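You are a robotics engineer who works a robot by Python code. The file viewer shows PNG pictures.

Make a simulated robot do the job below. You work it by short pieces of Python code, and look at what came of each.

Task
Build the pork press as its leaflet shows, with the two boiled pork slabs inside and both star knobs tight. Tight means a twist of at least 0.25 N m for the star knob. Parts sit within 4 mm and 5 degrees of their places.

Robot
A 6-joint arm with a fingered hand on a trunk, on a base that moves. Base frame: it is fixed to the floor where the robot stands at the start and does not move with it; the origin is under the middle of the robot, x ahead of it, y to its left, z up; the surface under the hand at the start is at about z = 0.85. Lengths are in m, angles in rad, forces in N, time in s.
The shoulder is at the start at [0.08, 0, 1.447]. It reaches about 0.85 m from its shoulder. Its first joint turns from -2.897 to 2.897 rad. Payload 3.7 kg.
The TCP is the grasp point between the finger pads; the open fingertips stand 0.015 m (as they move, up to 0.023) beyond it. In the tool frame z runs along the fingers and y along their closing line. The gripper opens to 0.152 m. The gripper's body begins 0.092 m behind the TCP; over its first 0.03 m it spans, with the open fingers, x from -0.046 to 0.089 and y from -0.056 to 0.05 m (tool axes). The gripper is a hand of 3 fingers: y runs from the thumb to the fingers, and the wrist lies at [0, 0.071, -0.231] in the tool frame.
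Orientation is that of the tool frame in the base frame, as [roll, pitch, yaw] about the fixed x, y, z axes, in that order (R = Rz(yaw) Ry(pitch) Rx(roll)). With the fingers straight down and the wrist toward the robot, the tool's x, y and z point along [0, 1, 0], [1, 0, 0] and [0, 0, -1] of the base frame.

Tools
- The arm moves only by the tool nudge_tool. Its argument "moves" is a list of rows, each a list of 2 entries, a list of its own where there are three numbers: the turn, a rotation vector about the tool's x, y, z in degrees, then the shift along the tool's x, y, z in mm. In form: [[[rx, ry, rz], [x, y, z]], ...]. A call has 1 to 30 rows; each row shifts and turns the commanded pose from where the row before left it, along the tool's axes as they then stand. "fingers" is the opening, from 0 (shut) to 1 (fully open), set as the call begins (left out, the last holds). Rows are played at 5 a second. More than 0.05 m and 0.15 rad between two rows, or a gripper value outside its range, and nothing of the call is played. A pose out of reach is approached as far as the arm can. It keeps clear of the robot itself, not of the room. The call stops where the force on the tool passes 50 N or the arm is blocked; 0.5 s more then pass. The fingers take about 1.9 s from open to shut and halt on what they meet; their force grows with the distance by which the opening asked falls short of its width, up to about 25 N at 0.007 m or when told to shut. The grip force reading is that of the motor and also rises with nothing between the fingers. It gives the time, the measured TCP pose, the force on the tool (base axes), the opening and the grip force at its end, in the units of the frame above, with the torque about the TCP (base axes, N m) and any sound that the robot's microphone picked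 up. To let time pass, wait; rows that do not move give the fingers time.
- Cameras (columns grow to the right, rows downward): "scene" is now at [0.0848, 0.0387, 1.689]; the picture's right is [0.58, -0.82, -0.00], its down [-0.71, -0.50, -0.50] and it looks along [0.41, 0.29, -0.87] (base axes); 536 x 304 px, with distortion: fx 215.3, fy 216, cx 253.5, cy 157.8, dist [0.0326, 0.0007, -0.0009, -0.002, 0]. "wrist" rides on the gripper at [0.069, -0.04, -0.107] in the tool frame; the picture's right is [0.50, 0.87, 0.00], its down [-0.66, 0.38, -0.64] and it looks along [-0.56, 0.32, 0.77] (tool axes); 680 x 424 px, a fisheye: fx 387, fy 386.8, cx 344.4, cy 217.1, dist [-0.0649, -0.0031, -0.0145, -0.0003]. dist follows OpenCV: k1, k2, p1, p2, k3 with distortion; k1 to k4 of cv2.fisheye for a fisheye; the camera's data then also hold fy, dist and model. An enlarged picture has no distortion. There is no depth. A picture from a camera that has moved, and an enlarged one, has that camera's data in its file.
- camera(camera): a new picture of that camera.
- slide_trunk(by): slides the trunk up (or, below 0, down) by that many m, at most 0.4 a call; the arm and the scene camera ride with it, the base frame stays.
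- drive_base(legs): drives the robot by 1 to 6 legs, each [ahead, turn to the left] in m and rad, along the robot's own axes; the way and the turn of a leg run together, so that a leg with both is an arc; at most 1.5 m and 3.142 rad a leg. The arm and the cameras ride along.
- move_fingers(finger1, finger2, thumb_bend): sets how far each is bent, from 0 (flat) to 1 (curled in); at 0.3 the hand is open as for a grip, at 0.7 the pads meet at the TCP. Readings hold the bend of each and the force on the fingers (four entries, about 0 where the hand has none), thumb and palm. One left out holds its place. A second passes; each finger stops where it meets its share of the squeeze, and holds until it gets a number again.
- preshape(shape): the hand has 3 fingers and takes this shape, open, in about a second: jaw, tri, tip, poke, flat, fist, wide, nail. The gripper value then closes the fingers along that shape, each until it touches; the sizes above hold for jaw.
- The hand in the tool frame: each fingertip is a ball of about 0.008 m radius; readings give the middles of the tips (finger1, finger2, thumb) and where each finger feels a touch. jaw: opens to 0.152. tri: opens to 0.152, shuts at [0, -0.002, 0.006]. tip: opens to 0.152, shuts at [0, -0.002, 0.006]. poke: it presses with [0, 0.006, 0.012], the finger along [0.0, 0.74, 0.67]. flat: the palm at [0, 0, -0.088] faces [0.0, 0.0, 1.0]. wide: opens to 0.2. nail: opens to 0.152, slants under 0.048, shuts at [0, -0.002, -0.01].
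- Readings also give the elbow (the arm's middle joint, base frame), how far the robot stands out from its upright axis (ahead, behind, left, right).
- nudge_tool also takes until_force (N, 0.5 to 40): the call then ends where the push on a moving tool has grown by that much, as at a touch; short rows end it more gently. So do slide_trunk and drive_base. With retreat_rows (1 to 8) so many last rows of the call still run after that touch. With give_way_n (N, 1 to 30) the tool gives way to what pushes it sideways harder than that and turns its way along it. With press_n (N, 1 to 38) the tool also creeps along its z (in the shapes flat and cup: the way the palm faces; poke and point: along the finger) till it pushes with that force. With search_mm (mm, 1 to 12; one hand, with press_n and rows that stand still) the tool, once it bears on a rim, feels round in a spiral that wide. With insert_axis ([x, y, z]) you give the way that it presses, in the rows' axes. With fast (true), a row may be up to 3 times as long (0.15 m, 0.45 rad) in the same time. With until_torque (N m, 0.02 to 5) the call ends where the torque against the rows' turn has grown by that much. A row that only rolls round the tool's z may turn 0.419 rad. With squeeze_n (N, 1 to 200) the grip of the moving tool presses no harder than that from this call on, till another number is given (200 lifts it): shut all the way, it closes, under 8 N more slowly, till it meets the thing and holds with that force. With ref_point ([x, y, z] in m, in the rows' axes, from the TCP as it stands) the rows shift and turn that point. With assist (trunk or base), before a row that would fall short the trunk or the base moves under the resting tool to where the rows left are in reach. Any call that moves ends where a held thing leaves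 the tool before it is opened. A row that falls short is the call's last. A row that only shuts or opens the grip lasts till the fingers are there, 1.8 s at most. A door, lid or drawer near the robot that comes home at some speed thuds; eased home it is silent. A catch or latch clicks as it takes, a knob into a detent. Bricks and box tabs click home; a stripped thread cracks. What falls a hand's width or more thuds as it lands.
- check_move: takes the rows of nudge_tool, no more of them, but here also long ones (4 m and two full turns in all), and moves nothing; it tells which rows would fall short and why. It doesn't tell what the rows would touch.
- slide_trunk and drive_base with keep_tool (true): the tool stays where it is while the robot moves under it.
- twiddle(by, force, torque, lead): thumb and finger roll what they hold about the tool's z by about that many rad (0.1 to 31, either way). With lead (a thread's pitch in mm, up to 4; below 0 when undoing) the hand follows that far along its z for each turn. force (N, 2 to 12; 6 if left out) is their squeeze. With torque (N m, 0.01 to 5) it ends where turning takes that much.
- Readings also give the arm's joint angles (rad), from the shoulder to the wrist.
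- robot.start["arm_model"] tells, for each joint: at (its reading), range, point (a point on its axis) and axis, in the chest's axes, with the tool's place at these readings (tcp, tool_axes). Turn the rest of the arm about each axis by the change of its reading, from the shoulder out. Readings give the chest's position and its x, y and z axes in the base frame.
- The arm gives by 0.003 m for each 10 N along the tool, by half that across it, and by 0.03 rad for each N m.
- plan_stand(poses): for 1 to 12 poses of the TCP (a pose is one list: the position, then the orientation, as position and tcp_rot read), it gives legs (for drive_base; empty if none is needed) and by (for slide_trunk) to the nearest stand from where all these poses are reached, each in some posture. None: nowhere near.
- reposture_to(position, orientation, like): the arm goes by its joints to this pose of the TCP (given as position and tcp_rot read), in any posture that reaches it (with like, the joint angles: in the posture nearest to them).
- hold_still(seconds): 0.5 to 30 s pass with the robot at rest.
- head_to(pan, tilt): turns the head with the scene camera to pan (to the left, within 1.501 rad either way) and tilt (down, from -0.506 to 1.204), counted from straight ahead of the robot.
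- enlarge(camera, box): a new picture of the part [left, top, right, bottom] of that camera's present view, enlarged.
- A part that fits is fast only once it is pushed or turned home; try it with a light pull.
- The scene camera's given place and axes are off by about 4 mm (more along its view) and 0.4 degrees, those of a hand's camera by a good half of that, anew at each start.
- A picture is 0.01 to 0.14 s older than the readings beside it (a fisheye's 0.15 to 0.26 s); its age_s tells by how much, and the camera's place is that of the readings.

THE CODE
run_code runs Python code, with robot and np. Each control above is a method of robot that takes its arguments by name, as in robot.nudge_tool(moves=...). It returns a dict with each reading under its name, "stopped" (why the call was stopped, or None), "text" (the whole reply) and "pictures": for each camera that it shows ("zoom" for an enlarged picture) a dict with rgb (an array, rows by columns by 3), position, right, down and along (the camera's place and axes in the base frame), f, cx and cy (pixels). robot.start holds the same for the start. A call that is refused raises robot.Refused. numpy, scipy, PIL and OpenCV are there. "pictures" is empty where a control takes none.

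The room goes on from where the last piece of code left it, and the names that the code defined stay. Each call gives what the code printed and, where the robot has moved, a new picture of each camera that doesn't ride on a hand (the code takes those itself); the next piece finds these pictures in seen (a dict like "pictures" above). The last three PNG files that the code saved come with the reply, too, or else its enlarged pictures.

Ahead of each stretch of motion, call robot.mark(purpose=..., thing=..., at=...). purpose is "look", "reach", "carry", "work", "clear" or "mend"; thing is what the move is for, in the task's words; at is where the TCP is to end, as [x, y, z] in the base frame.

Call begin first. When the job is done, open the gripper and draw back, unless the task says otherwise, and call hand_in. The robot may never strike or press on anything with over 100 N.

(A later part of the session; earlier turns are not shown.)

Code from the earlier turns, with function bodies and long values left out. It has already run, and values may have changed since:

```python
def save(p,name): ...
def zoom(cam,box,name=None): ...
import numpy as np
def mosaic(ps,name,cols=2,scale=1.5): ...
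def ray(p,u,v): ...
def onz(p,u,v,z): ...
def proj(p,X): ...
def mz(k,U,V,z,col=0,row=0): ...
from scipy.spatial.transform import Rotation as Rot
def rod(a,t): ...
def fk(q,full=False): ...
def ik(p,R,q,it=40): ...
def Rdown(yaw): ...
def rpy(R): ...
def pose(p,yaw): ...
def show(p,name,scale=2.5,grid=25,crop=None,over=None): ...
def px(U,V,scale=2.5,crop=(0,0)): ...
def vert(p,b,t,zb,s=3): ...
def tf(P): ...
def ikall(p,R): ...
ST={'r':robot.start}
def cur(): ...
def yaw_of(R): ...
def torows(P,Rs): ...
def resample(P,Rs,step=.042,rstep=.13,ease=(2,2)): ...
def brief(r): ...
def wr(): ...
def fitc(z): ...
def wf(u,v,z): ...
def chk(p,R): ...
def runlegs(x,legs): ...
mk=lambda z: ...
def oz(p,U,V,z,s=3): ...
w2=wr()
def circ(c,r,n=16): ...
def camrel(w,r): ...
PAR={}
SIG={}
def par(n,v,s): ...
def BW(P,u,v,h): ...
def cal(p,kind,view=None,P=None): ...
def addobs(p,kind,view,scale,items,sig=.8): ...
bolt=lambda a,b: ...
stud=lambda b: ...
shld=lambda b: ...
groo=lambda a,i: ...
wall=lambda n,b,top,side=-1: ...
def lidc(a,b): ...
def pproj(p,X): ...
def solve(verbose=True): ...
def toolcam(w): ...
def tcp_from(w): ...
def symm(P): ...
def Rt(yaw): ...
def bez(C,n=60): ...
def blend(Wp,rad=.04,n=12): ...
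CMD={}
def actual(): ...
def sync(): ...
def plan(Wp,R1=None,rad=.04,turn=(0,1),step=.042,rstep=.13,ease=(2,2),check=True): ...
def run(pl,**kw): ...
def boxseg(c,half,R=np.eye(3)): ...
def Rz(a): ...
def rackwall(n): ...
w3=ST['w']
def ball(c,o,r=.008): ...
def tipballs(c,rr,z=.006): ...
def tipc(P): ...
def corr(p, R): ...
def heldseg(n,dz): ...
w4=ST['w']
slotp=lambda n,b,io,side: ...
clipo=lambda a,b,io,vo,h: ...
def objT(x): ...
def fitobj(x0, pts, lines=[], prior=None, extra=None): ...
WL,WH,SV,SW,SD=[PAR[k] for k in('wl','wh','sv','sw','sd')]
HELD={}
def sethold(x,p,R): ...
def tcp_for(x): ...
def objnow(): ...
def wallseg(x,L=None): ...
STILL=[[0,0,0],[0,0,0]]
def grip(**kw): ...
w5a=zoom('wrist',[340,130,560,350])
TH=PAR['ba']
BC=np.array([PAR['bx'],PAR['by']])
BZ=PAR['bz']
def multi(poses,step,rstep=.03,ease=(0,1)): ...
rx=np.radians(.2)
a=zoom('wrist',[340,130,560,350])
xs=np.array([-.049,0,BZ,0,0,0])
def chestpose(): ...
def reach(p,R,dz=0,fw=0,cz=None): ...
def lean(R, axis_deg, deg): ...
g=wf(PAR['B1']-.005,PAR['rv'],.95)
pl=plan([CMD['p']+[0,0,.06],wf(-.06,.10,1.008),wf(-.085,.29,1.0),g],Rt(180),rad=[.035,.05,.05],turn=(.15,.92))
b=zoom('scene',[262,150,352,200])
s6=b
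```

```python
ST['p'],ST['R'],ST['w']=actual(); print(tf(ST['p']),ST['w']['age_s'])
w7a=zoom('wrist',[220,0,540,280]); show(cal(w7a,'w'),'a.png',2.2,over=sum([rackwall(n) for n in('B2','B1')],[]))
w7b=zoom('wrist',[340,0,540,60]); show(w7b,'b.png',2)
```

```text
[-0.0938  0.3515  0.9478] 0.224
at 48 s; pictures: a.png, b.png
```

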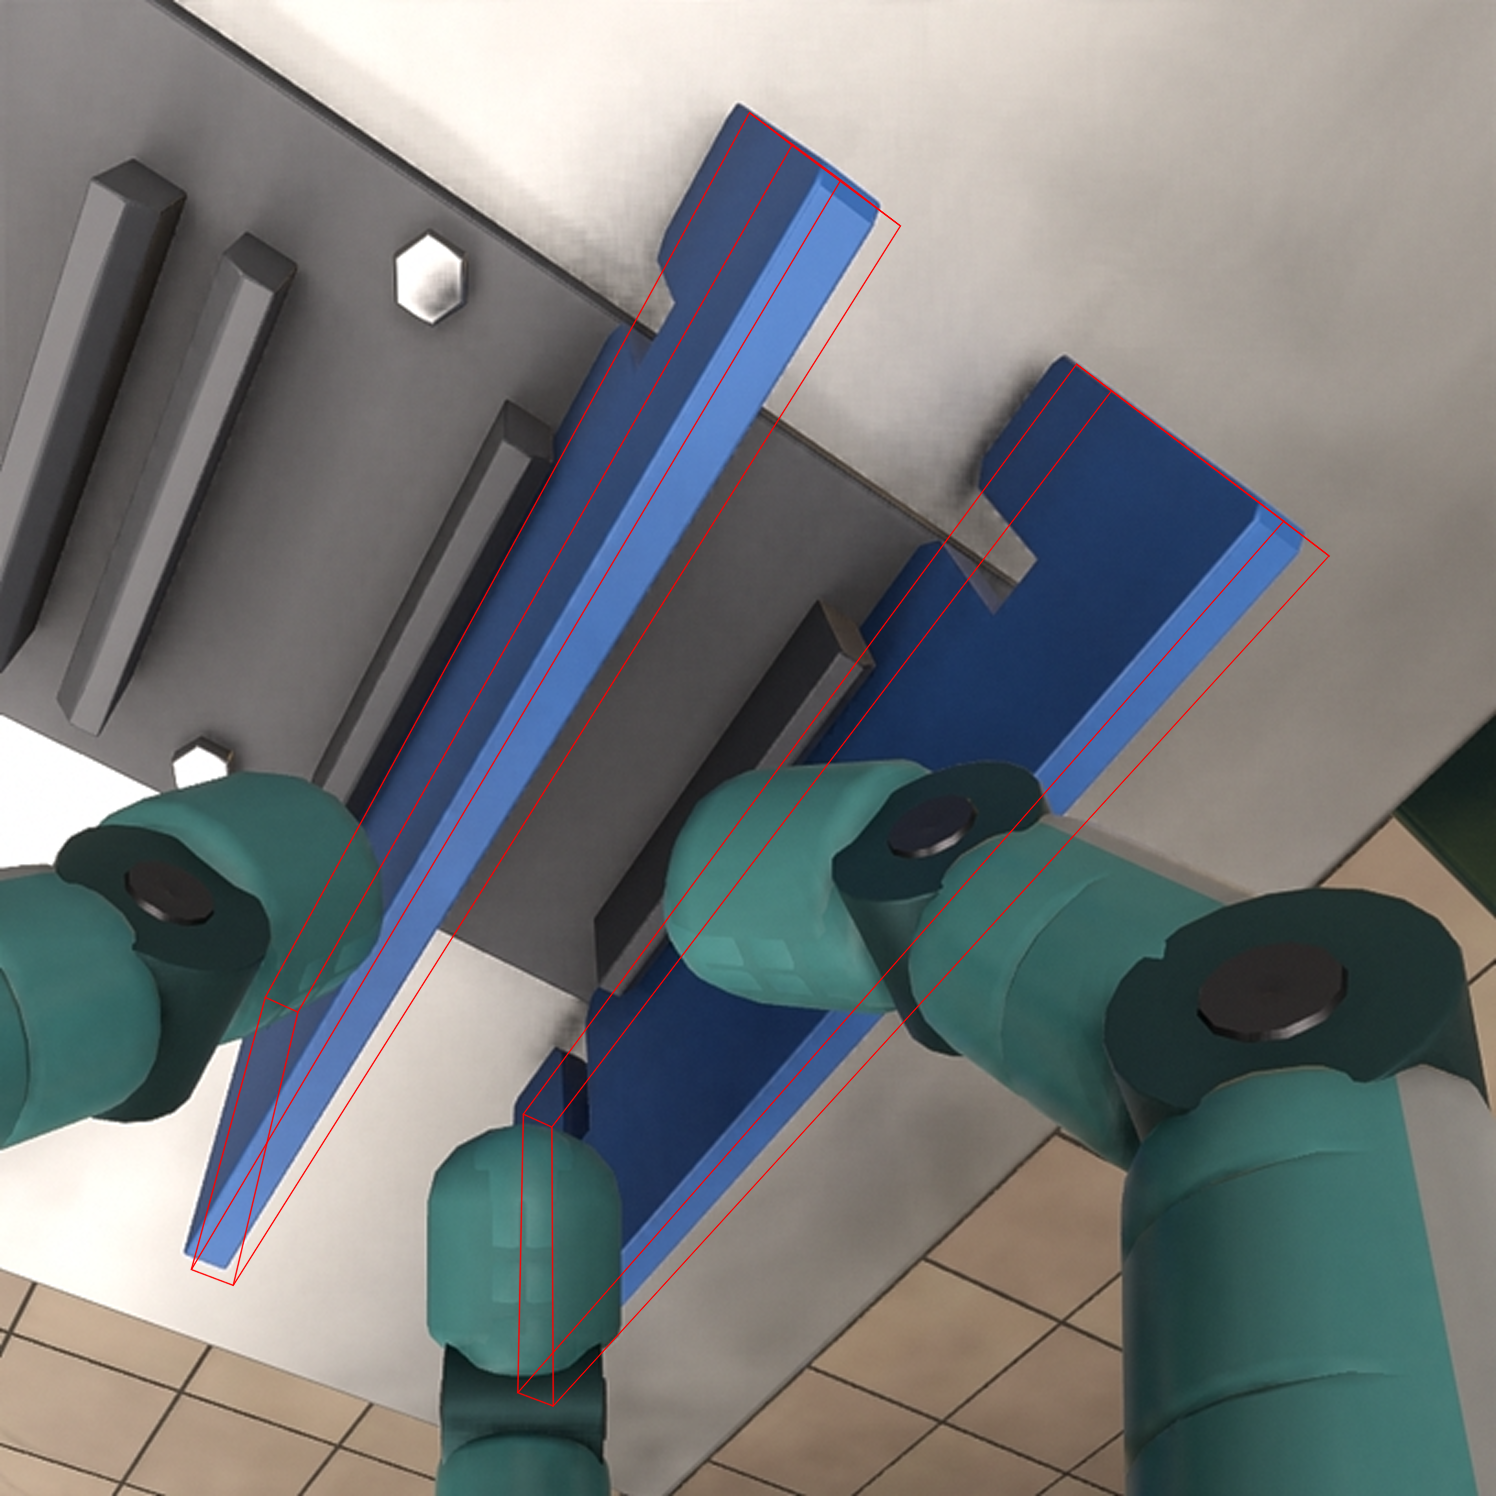

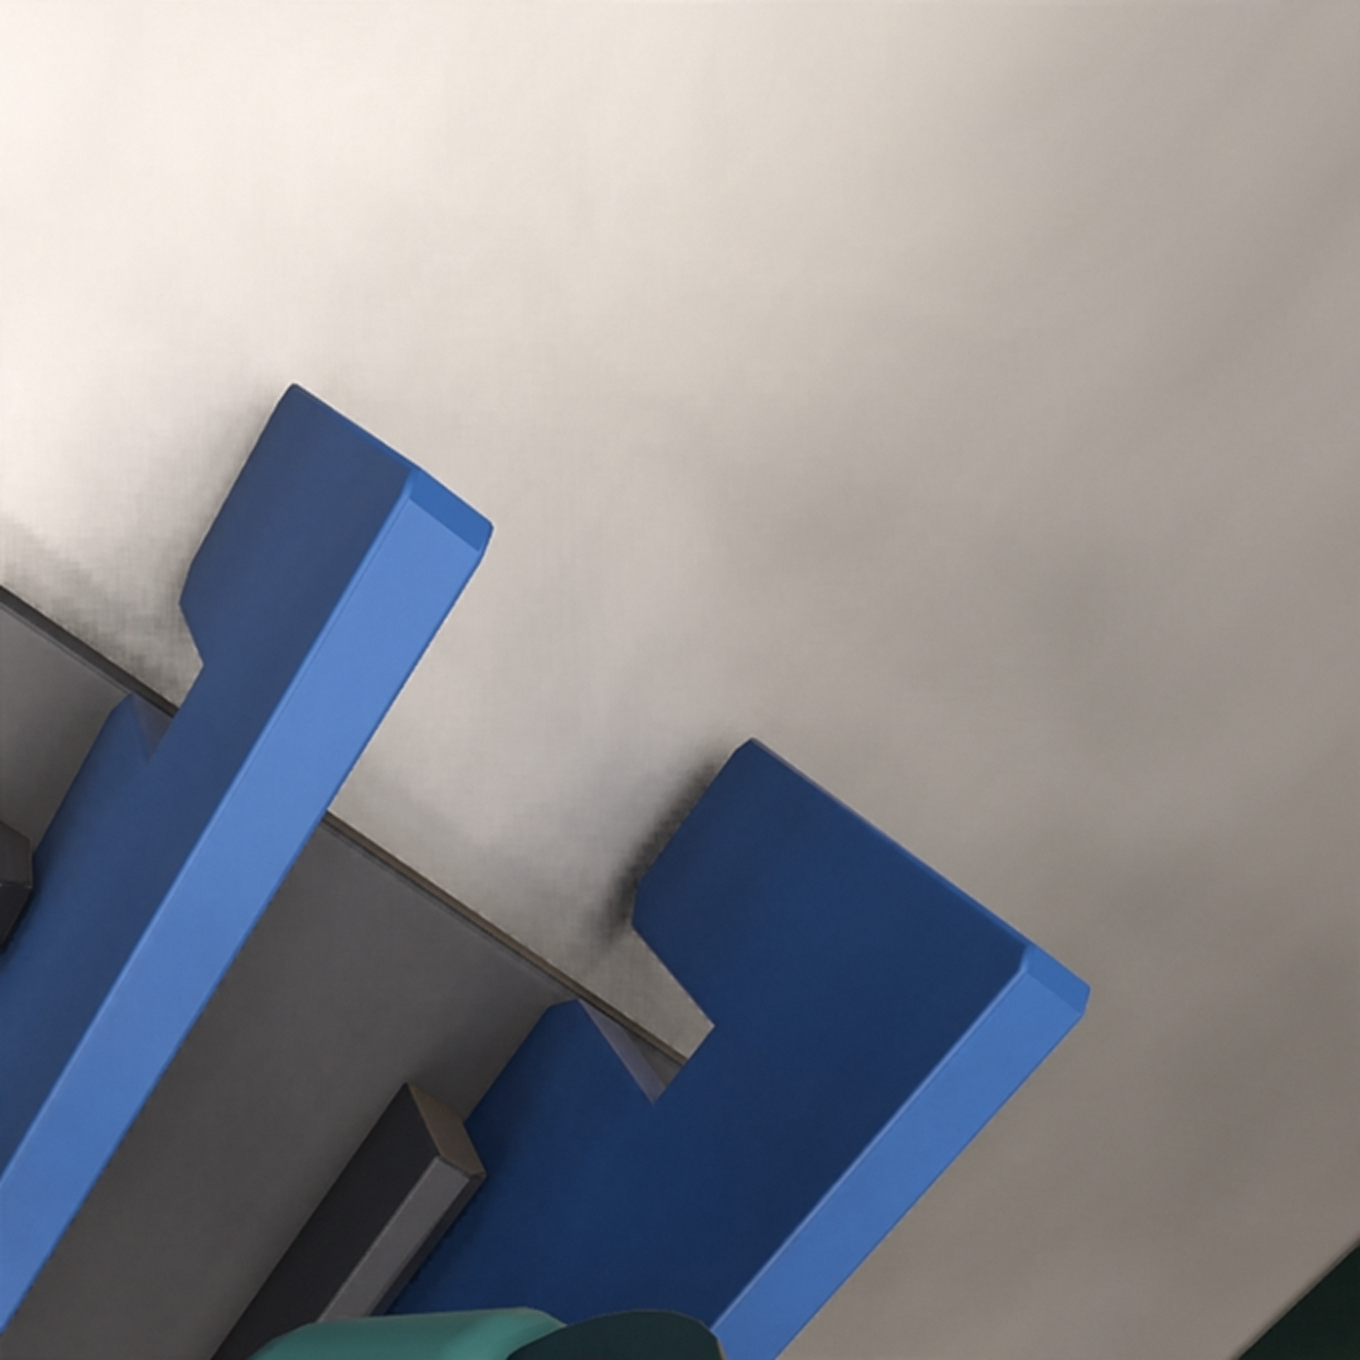

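```python
def loosen():
    for n in list(SIG):
        if len(n)>=4 and n[0]=='w' and n[1].isdigit() and n[-2] in 'tr': SIG[n]=(0,.001 if n[-2]=='t' else .002)
def trueTCP(w,view):
    q=cal(w,'w',view); M=np.array([q['right'],q['down'],q['along']]).T
    tc=toolcam(w); Mt=np.array([tc['right'],tc['down'],tc['along']]).T
    R=M@Mt.T; return q['position']-R@tc['position'],R
def refit(verbose=False):
    global TH,BC,BZ
    loosen(); solve(verbose); TH=PAR['ba']; BC=np.array([PAR['bx'],PAR['by']]); BZ=PAR['bz']
def settrue(w,view):
    p,R=trueTCP(w,view); p0,R0=tcp_from(w)
    print('true',tf(p),'yaw %.2f'%(yaw_of(R)-np.degrees(TH)),'true-read mm',(tf(p)-tf(p0))*1000,'true-cmd',(tf(p)-tf(CMD['p']))*1000,np.degrees(Rot.from_matrix(R@CMD['R'].T).as_rotvec()).round(2))
    ST['p'],ST['R']=p,R
addobs(w7a,'w','w7',2.2,[(wall('B1',-1,0,1),(738,102)),(wall('B2',-1,0,1),(1065,353)),(wall('B1',-1,1,1),(825,170)),(wall('B1',-1,1,-1),(886,210)),(wall('B2',-1,1,1),(1264,506)),(wall('B2',-1,1,-1),(1309,539)),(wall('B1',1,1,1),(184,1257)),(wall('B1',1,1,-1),(225,1273)),(wall('B2',1,0,1),(514,1108))],1.5)
refit(True)
for w,v in[(w2,'w2'),(w3,'w3'),(w4,'w4'),(w5a,'w5')]: print(v,(tf(trueTCP(w,v)[0])-tf(tcp_from(w)[0]))*1000)
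settrue(w7a,'w7')
top=BZ+PAR['rz']+PAR['wh']
g=wf(PAR['B1']-.005,PAR['rv'],top-.0105+.006)
gp,gR=corr(g,Rt(180))
robot.mark(purpose='reach',thing='first blue end wall',at=g.tolist())
r=run(plan([gp],gR,step=.015,ease=(1,2),turn=(0,.6)))
if not r['stopped']: r=grip(squeeze_n=12)
show(cal(ST['w'],'w'),'a.png',2,over=sum([rackwall(n) for n in('B2','B1')],[]))
```

```text
rms [('v1', 0.69), ('v1', 0.38), ('v1', 0.33), ('v0', 0.27), ('v0', 0.35), ('v0', 0.36), ('v0', 0.7), ('w2', 0.37), ('w2', 0.44), ('w3', 0.6), ('w3', 0.58), ('w3', 0.58), ('w3', 0.64), ('v1', 0.44), ('w4', 0.69), ('w4', 0.36), ('v2', 0.38), ('w5', 0.6), ('w5', 0.35), ('v3', 0.42), ('w7', 0.47)]
st0=6.0(1.5), sr0=-4.8(1.8), st1=-2.6(1.7), sr1=2.1(1.6), st2=8.1(1.9), sr2=0.8(1.8), wt0=2.7(0.4), wr0=-2.4(1.8), wt1=1.8(0.6), wr1=0.4(1.9), wt2=-0.4(1.0), wr2=-2.0(1.9), bx=579.5(0.7), by=403.2(0.8), bz=859.2(1.2), ba=85.0(2.0), bu=70.0(0.2), bv=155.0(0.4), bh=2.8(0.3), pv=137.3(0.3), ph=85.8(0.5), sh=111.1(0.5), gu=37.7(0.1), gv=74.9(0.2), cuo=58.2(0.2), cuc=48.9(0.2), cvi=99.1(0.3), cvo=118.3(0.4), wl=111.8(0.3), wh=64.5(0.3), rz=-1.1(0.5), rv=350.8(0.7), bl=70.0(0.2), L1=15.2(0.3), L2=-34.9(0.3), B1=-85.2(0.4), B2=-135.3(0.4), lu=-141.8(0.9), lv=-294.5(0.7), la=2.8(3.2), lw=44.0(0.3), ll=86.7(0.4), lz=-2.1(1.5), sv=91.1(0.3), sw=3.7(0.1), sd=31.4(0.7), ch=18.2(0.5)
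w2 [-1.2042 -0.0587 -0.3548]
w3 [ 1.1117 -1.8416 -1.4198]
w4 [-0.3102  1.329  -0.5799]
w5 [-0.0512  1.0986  1.3488]
true [-0.0947  0.3508  0.9487] yaw -179.69 true-read mm [-0.4472 -0.1091  0.9731] true-cmd [-3.8628  0.0702 -1.2532] [-0.05  0.2   0.22]
4 rows: every row is in reach
t 49.0 stop: None | p [0.4589 0.7457 0.9178] yaw -175.5 zax [ 0.0066  0.0005 -1.    ] | F [-0.5, 0.5, 0.5] T [0.01, -0.02, -0.01] gap 0.0332 grip 0.0
   q [-0.471, -0.058, 0.0, 1.932, -0.319, -1.246, -2.66] chest [0.0749, 0.5866, 1.4459] ff [0.0, 0.0, 0.0, 0.1, 0.1, 0.0]
    joints allow a turn about the tool's z of: [1.396, -0.175]
   true uvz [-0.0887  0.3519  0.9185] yaw -180.23 | minus cmd mm [-2.3696  1.2138 -0.8483] deg [ 0.04  0.06 -0.01]
t 50.9 stop: None | p [0.4586 0.7456 0.9176] yaw -175.5 zax [ 0.0066  0.0005 -1.    ] | F [0.8, -0.9, -0.2] T [-0.01, -0.04, -0.02] gap 0.0089 grip 11.8
   q [-0.473, -0.058, 0.0, 1.932, -0.319, -1.244, -2.66] chest [0.0749, 0.5866, 1.4459] ff [5.1, 8.1, 0.0, 0.0, 10.9, 0.0]
    mean force: [0.11, 0.01, 0.18] | touch: [[0.006, 0.0001, 0.0042], [-0.0046, -0.001, 0.005], [-0.0001, -0.0078, 0.0067]] | joints allow a turn about the tool's z of: [1.396, -0.175]
[[0.0071, 0.0045, 0.0029], [-0.007, 0.0036, 0.0051], [0.0004, -0.014, 0.0065]] [0.71, 0.7, 0.67]
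[-0.0889  0.3518  0.9184] -180.20705681033394
at 51 s; pictures: scene, a.png
```

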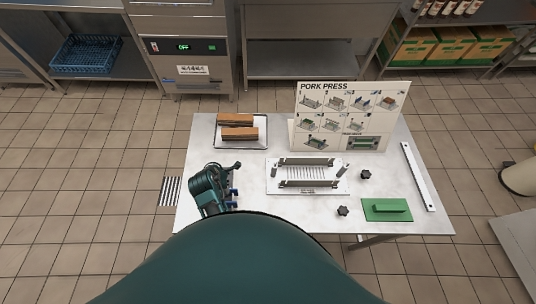

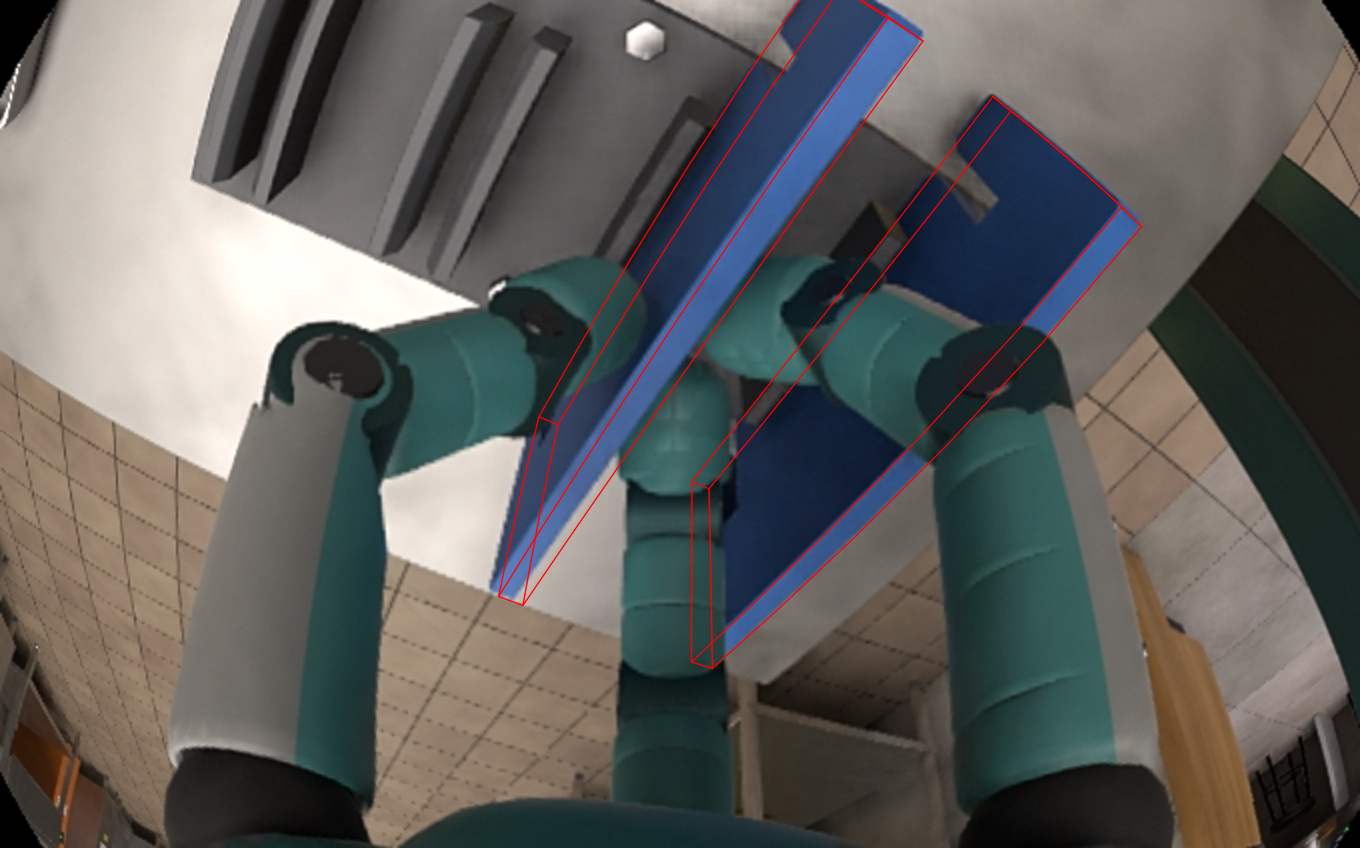

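```python
BL=PAR['bl']; WH=PAR['wh']
sethold(np.array([PAR['B1']+.0005,PAR['rv'],BZ+PAR['rz'],0,0,np.radians(-1)]),ST['p'],ST['R'])
def obst_dist(X):  # table-frame points -> distance to posts
    d=[]
    for b in(-1,1):
        rr=np.hypot(X[:,0],X[:,1]-b*PAR['pv'])
        for rad,h in((.012,PAR['ph']),(.005,PAR['sh'])):
            d.append(np.hypot(np.maximum(rr-rad,0),np.maximum(X[:,2]-BZ-h,0)))
    return np.min(d,0)
def tfa(X): return np.array([tf(x) for x in X])
def heldpts(half,h):
    return np.array([[a,b,c] for a in np.linspace(-half[0],half[0],3) for b in np.linspace(-half[1],half[1],21) for c in (0,h/2,h)])
def clear(pl,mp):
    out=[]
    for (p0,R0),(p1,R1) in zip(zip(pl['P'][:-1],pl['Rs'][:-1]),zip(pl['P'][1:],pl['Rs'][1:])):
        m=9
        for t in(0,.33,.66):
            p=p0+(p1-p0)*t; R=R0@Rot.from_rotvec(Rot.from_matrix(R0.T@R1).as_rotvec()*t).as_matrix()
            X=tfa(p+(HELD['c']+mp@HELD['R'].T)@R.T); m=min(m,obst_dist(X).min())
        out.append(m)
    return np.array(out).round(3)
tp,tR=tcp_for([0,PAR['sv'],BZ+WH+.010,0,0,-np.pi/2]); print(tf(tp),yaw_of(tR))
gp,gR=corr(tp,tR)
pl=plan([CMD['p']+[0,0,.05],wf(-.065,.23,1.045),wf(-.005,.097,1.048),gp],gR,rad=[.025,.05,.03],step=.035,ease=(3,3),turn=(.14,.86))
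print(clear(pl,heldpts([.003,BL],WH)))
```

```text
[0.0009 0.0953 0.994 ] 95.66304107176595
18 rows: every row is in reach
[0.151 0.151 0.147 0.136 0.126 0.117 0.112 0.108 0.099 0.085 0.064 0.041 0.02  0.016 0.018 0.03  0.032 0.032]
at 51 s; pictures: scene
```

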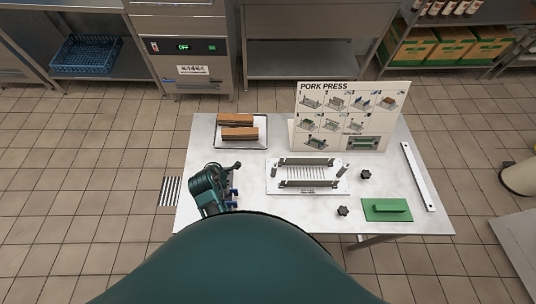

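```python
robot.mark(purpose='carry',thing='first blue end wall',at=(tp-[0,0,WH+.01]).tolist())
r=run(pl); xo=objnow()
w8=ST['w']; show(cal(w8,'w'),'a.png',2,over=wallseg(xo,BL))
w8a=zoom('wrist',[200,0,560,300]); show(w8a,'b.png',2.2)
s8=zoom('scene',[245,140,335,195]); show(s8,'c.png',3)
```

```text
t 55.0 stop: None | p [0.5725 0.4977 0.9943] yaw 95.8 zax [ 0.0016 -0.0055 -1.    ] | F [0.8, 0.0, -1.6] T [0.0, -0.02, -0.02] gap 0.0077 grip 11.9
   q [0.148, 0.384, 0.0, 1.634, -0.714, -1.808, -1.981] chest [0.075, 0.5863, 1.4459] ff [8.1, 10.5, 0.1, 0.0, 13.5, 0.0]
    touch: [[0.0044, 0.0001, 0.0046], [-0.0054, -0.0005, 0.0062], [0.0009, -0.0082, 0.006]] | joints allow a turn about the tool's z of: [0.349, -1.047]
   true uvz [0.0002 0.0945 0.9932] yaw 90.82 | minus cmd mm [-3.326   0.2862 -1.7972] deg [0.04 0.05 0.04]
held at [-0.0008  0.0902  0.9329] rot [ -0.07   0.05 -89.98]
at 55 s; pictures: scene, a.png, b.png, c.png
```

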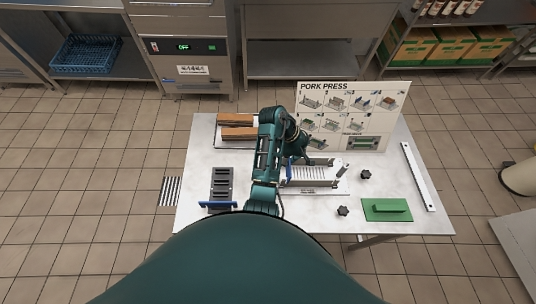

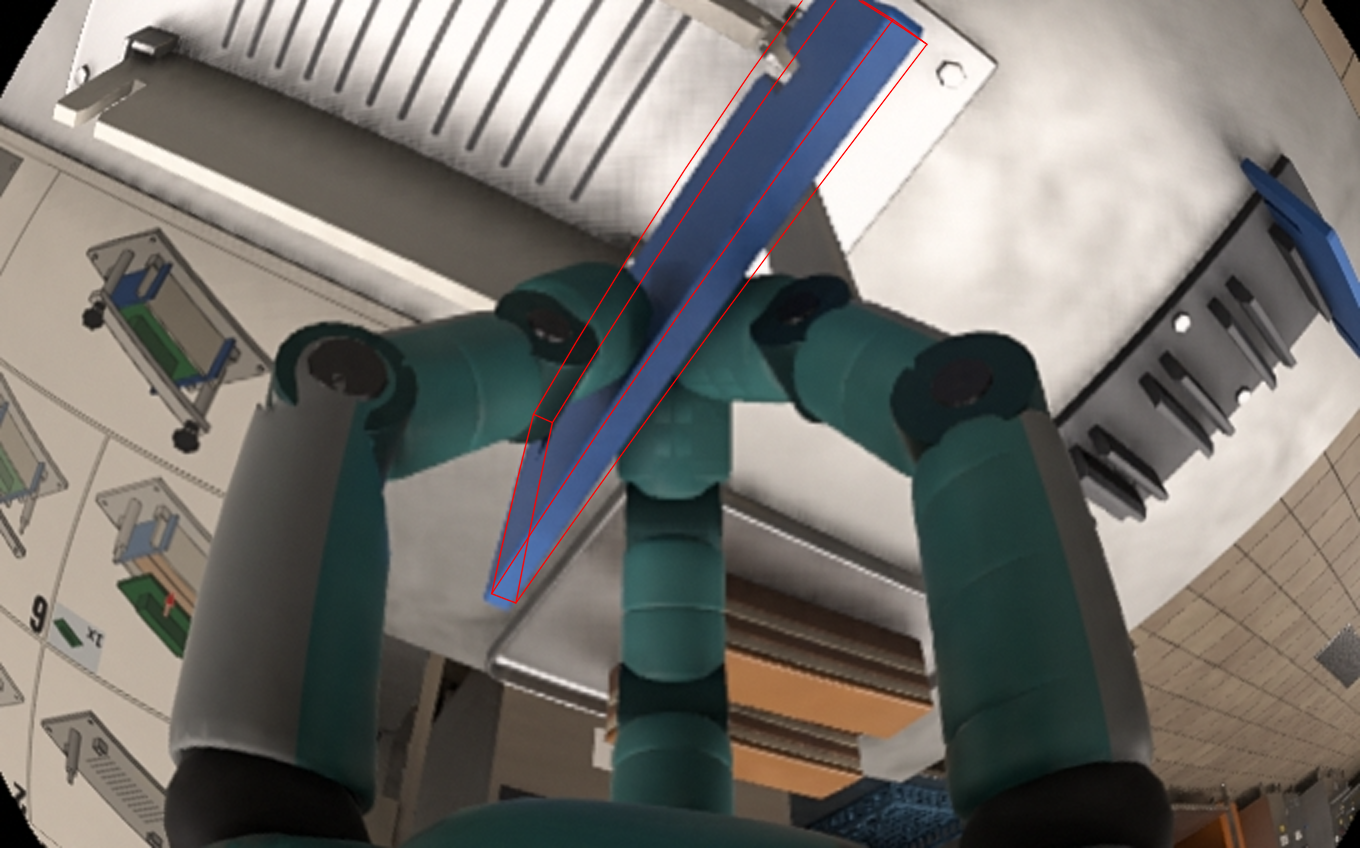

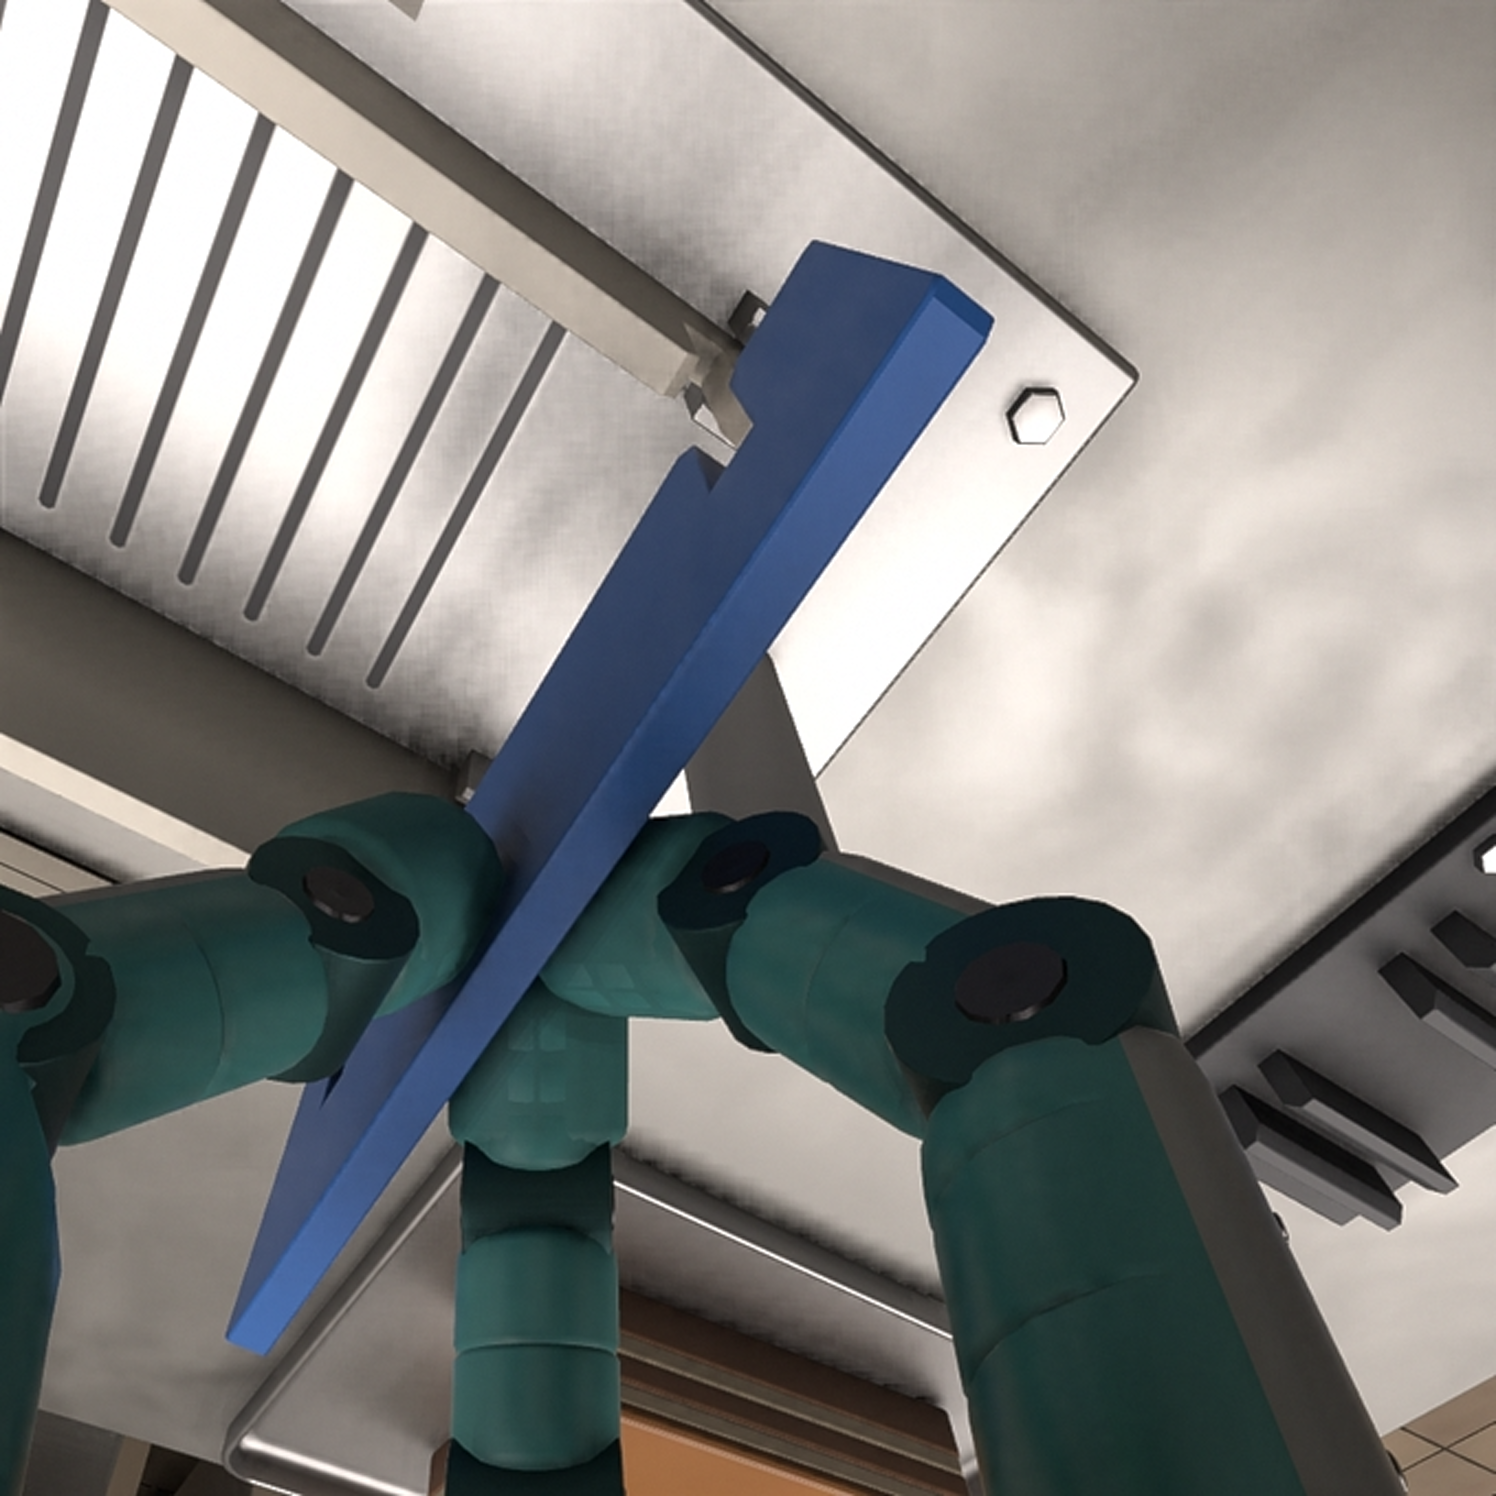

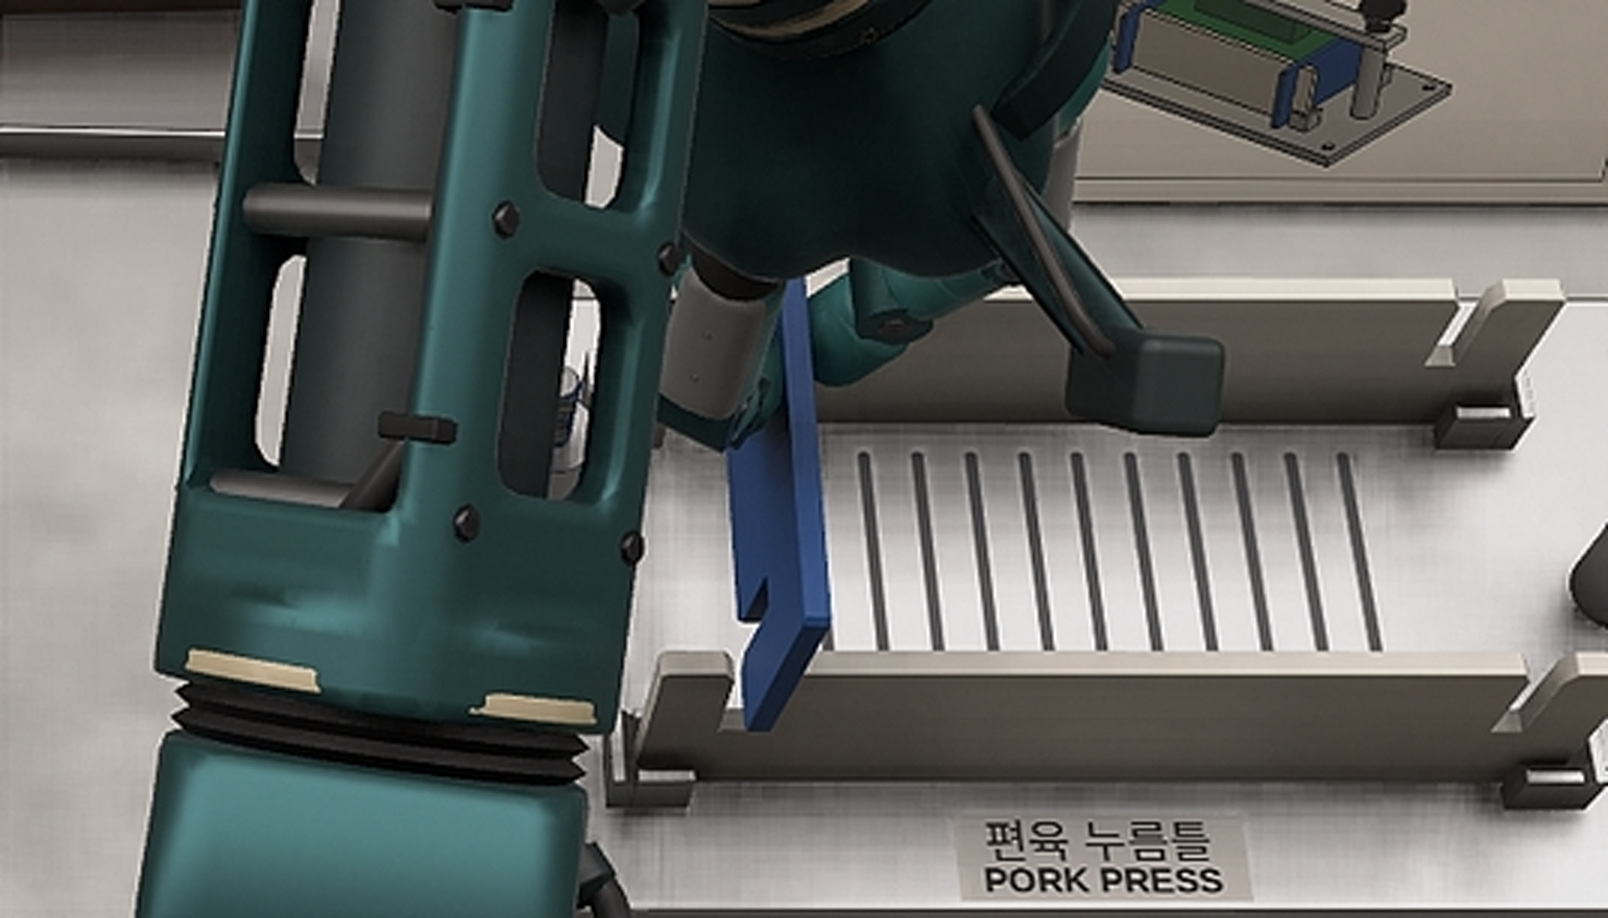

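```python
addobs(w8a,'w','w8',2.2,[(bolt(-1,1),(1037,419)),(groo(1,0),(374,681)),(groo(1,1),(315,648)),(groo(1,3),(187,577)),(groo(1,5),(48,499))],1.0)
addobs(w8,'w','w8',2,[(bolt(-1,1),(950,74)),(groo(1,11),(227,46))],1.0)
addobs(s8,'s','v4',3,[(groo(1,2),(864,457)),(groo(1,11),(1343,457)),(clipo(-1,-1,1,0,0),(1505,809)),(clipo(-1,1,1,0,0),(689,807)),(clipo(-1,1,1,1,0),(609,807)),(clipo(1,-1,-1,0,0),(1437,449))])
refit(); settrue(w8a,'w8')
cA,cS=cal(w8a,'w','w8'),cal(s8,'s','v4')
E=lambda a,h:((a*.003,-.06,h*WH),(a*.003,.06,h*WH))
x=fitobj([0,.091,.933,0,0,-np.pi/2],
 [(cA,2.2,[((.003,-BL,0),(813,238)),((.003,-BL,WH),(943,279)),((-.003,-BL,WH),(999,321)),((.003,BL,WH),(224,1344)),((-.003,BL,WH),(264,1359)),((.003,-.0525,.0325),(752,427)),((.003,-.0455,.0325),(711,493))],1.5),
  (cS,3,[((-.003,-BL,0),(746,732)),((.003,-BL,0),(768,732)),((-.003,-BL,WH),(807,621)),((.003,-BL,WH),(831,621))],.8)],
 [(cA,2.2,[(E(-1,1),(767,652)),(E(-1,1),(540,975)),(E(1,0),(470,805)),(E(1,0),(676,464)),(((.003,BL,0),(.003,BL,WH)),(302,1085))],1.),(cS,3,[(E(-1,0),(728,455)),(E(-1,0),(737,610)),(E(1,1),(805,280)),(E(1,1),(818,420))],.6)])
c,R=objT(x); print('bottom at slots',tf(c+R@[0,.049,0]),tf(c+R@[0,-.049,0]),'top',tf(c+R@[0,0,WH]))
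sethold(x,ST['p'],ST['R'])
c6=cal(s6,'s','v3')
print('slot bottoms',[tf(oz(c6,u,v,BZ+PAR['sd'])) for u,v in[(401,223),(1181,224),(427,614),(1253,615)]])
print('slot tops',[tf(oz(c6,u,v,BZ+WH)) for u,v in[(418,142),(1223,143),(447,542),(1299,544)]])
```

```text
true [0.0003 0.095  0.9945] yaw 90.99 true-read mm [0.0714 0.3959 1.3317] true-cmd [-3.2547  0.6807 -0.4654] [ 0.02 -0.    0.19]
pos [0.0003 0.0928 0.9366] +- [0.0002 0.0002 0.0003] rot deg [  4.09   0.53 -90.2 ] +- [0.2  0.23 0.12] rest [] rms 0.73 max 1.7
bottom at slots [0.0492 0.0925 0.9386] [-0.0487  0.093   0.9347] top [-0.0023  0.0895  1.001 ]
slot bottoms [array([0.0473, 0.0902, 0.8903]), array([ 0.0474, -0.092 ,  0.8903]), array([-0.051 ,  0.0913,  0.8903]), array([-0.0509, -0.0913,  0.8903])]
slot tops [array([0.0502, 0.0904, 0.9234]), array([ 0.0503, -0.092 ,  0.9234]), array([-0.0483,  0.0912,  0.9234]), array([-0.0484, -0.0911,  0.9234])]
at 55 s; pictures: none, as the robot has not moved
```

```python
ya=np.radians(-90.4)
pl=multi([corr(*tcp_for([.0004,.0907,BZ+WH+.001,0,0,ya]))],.006,rstep=.025,ease=(1,1))
r=run(pl); xo=objnow()
w9a=zoom('wrist',[200,0,560,300]); show(w9a,'b.png',2.2)
s9=zoom('scene',[245,140,335,195]); show(cal(s9,'s','v4'),'c.png',3,over=wallseg(xo,BL))
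```

```text
t 56.3 stop: None | p [0.5752 0.4982 0.9811] yaw 95.7 zax [-0.0341 -0.0612 -0.9975] | F [0.1, 0.3, -0.9] T [0.05, -0.06, 0.0] gap 0.0085 grip 11.6
   q [0.112, 0.4, 0.0, 1.541, -0.775, -1.784, -1.944] chest [0.075, 0.5864, 1.4459] ff [8.0, 11.1, 0.1, 0.0, 14.7, 0.1]
    touch: [[0.0047, -0.0005, 0.0039], [-0.0045, -0.0004, 0.0059], [0.0007, -0.0076, 0.0061]] | joints allow a turn about the tool's z of: [0.349, -1.047]
   true uvz [0.004  0.0956 0.9805] yaw 90.97 | minus cmd mm [-2.0057  0.3531 -2.0639] deg [-0.19  0.02  0.27]
held at [0.0016 0.0901 0.9228] rot [ -0.2   -0.15 -90.32]
at 56 s; pictures: scene, b.png, c.png
```

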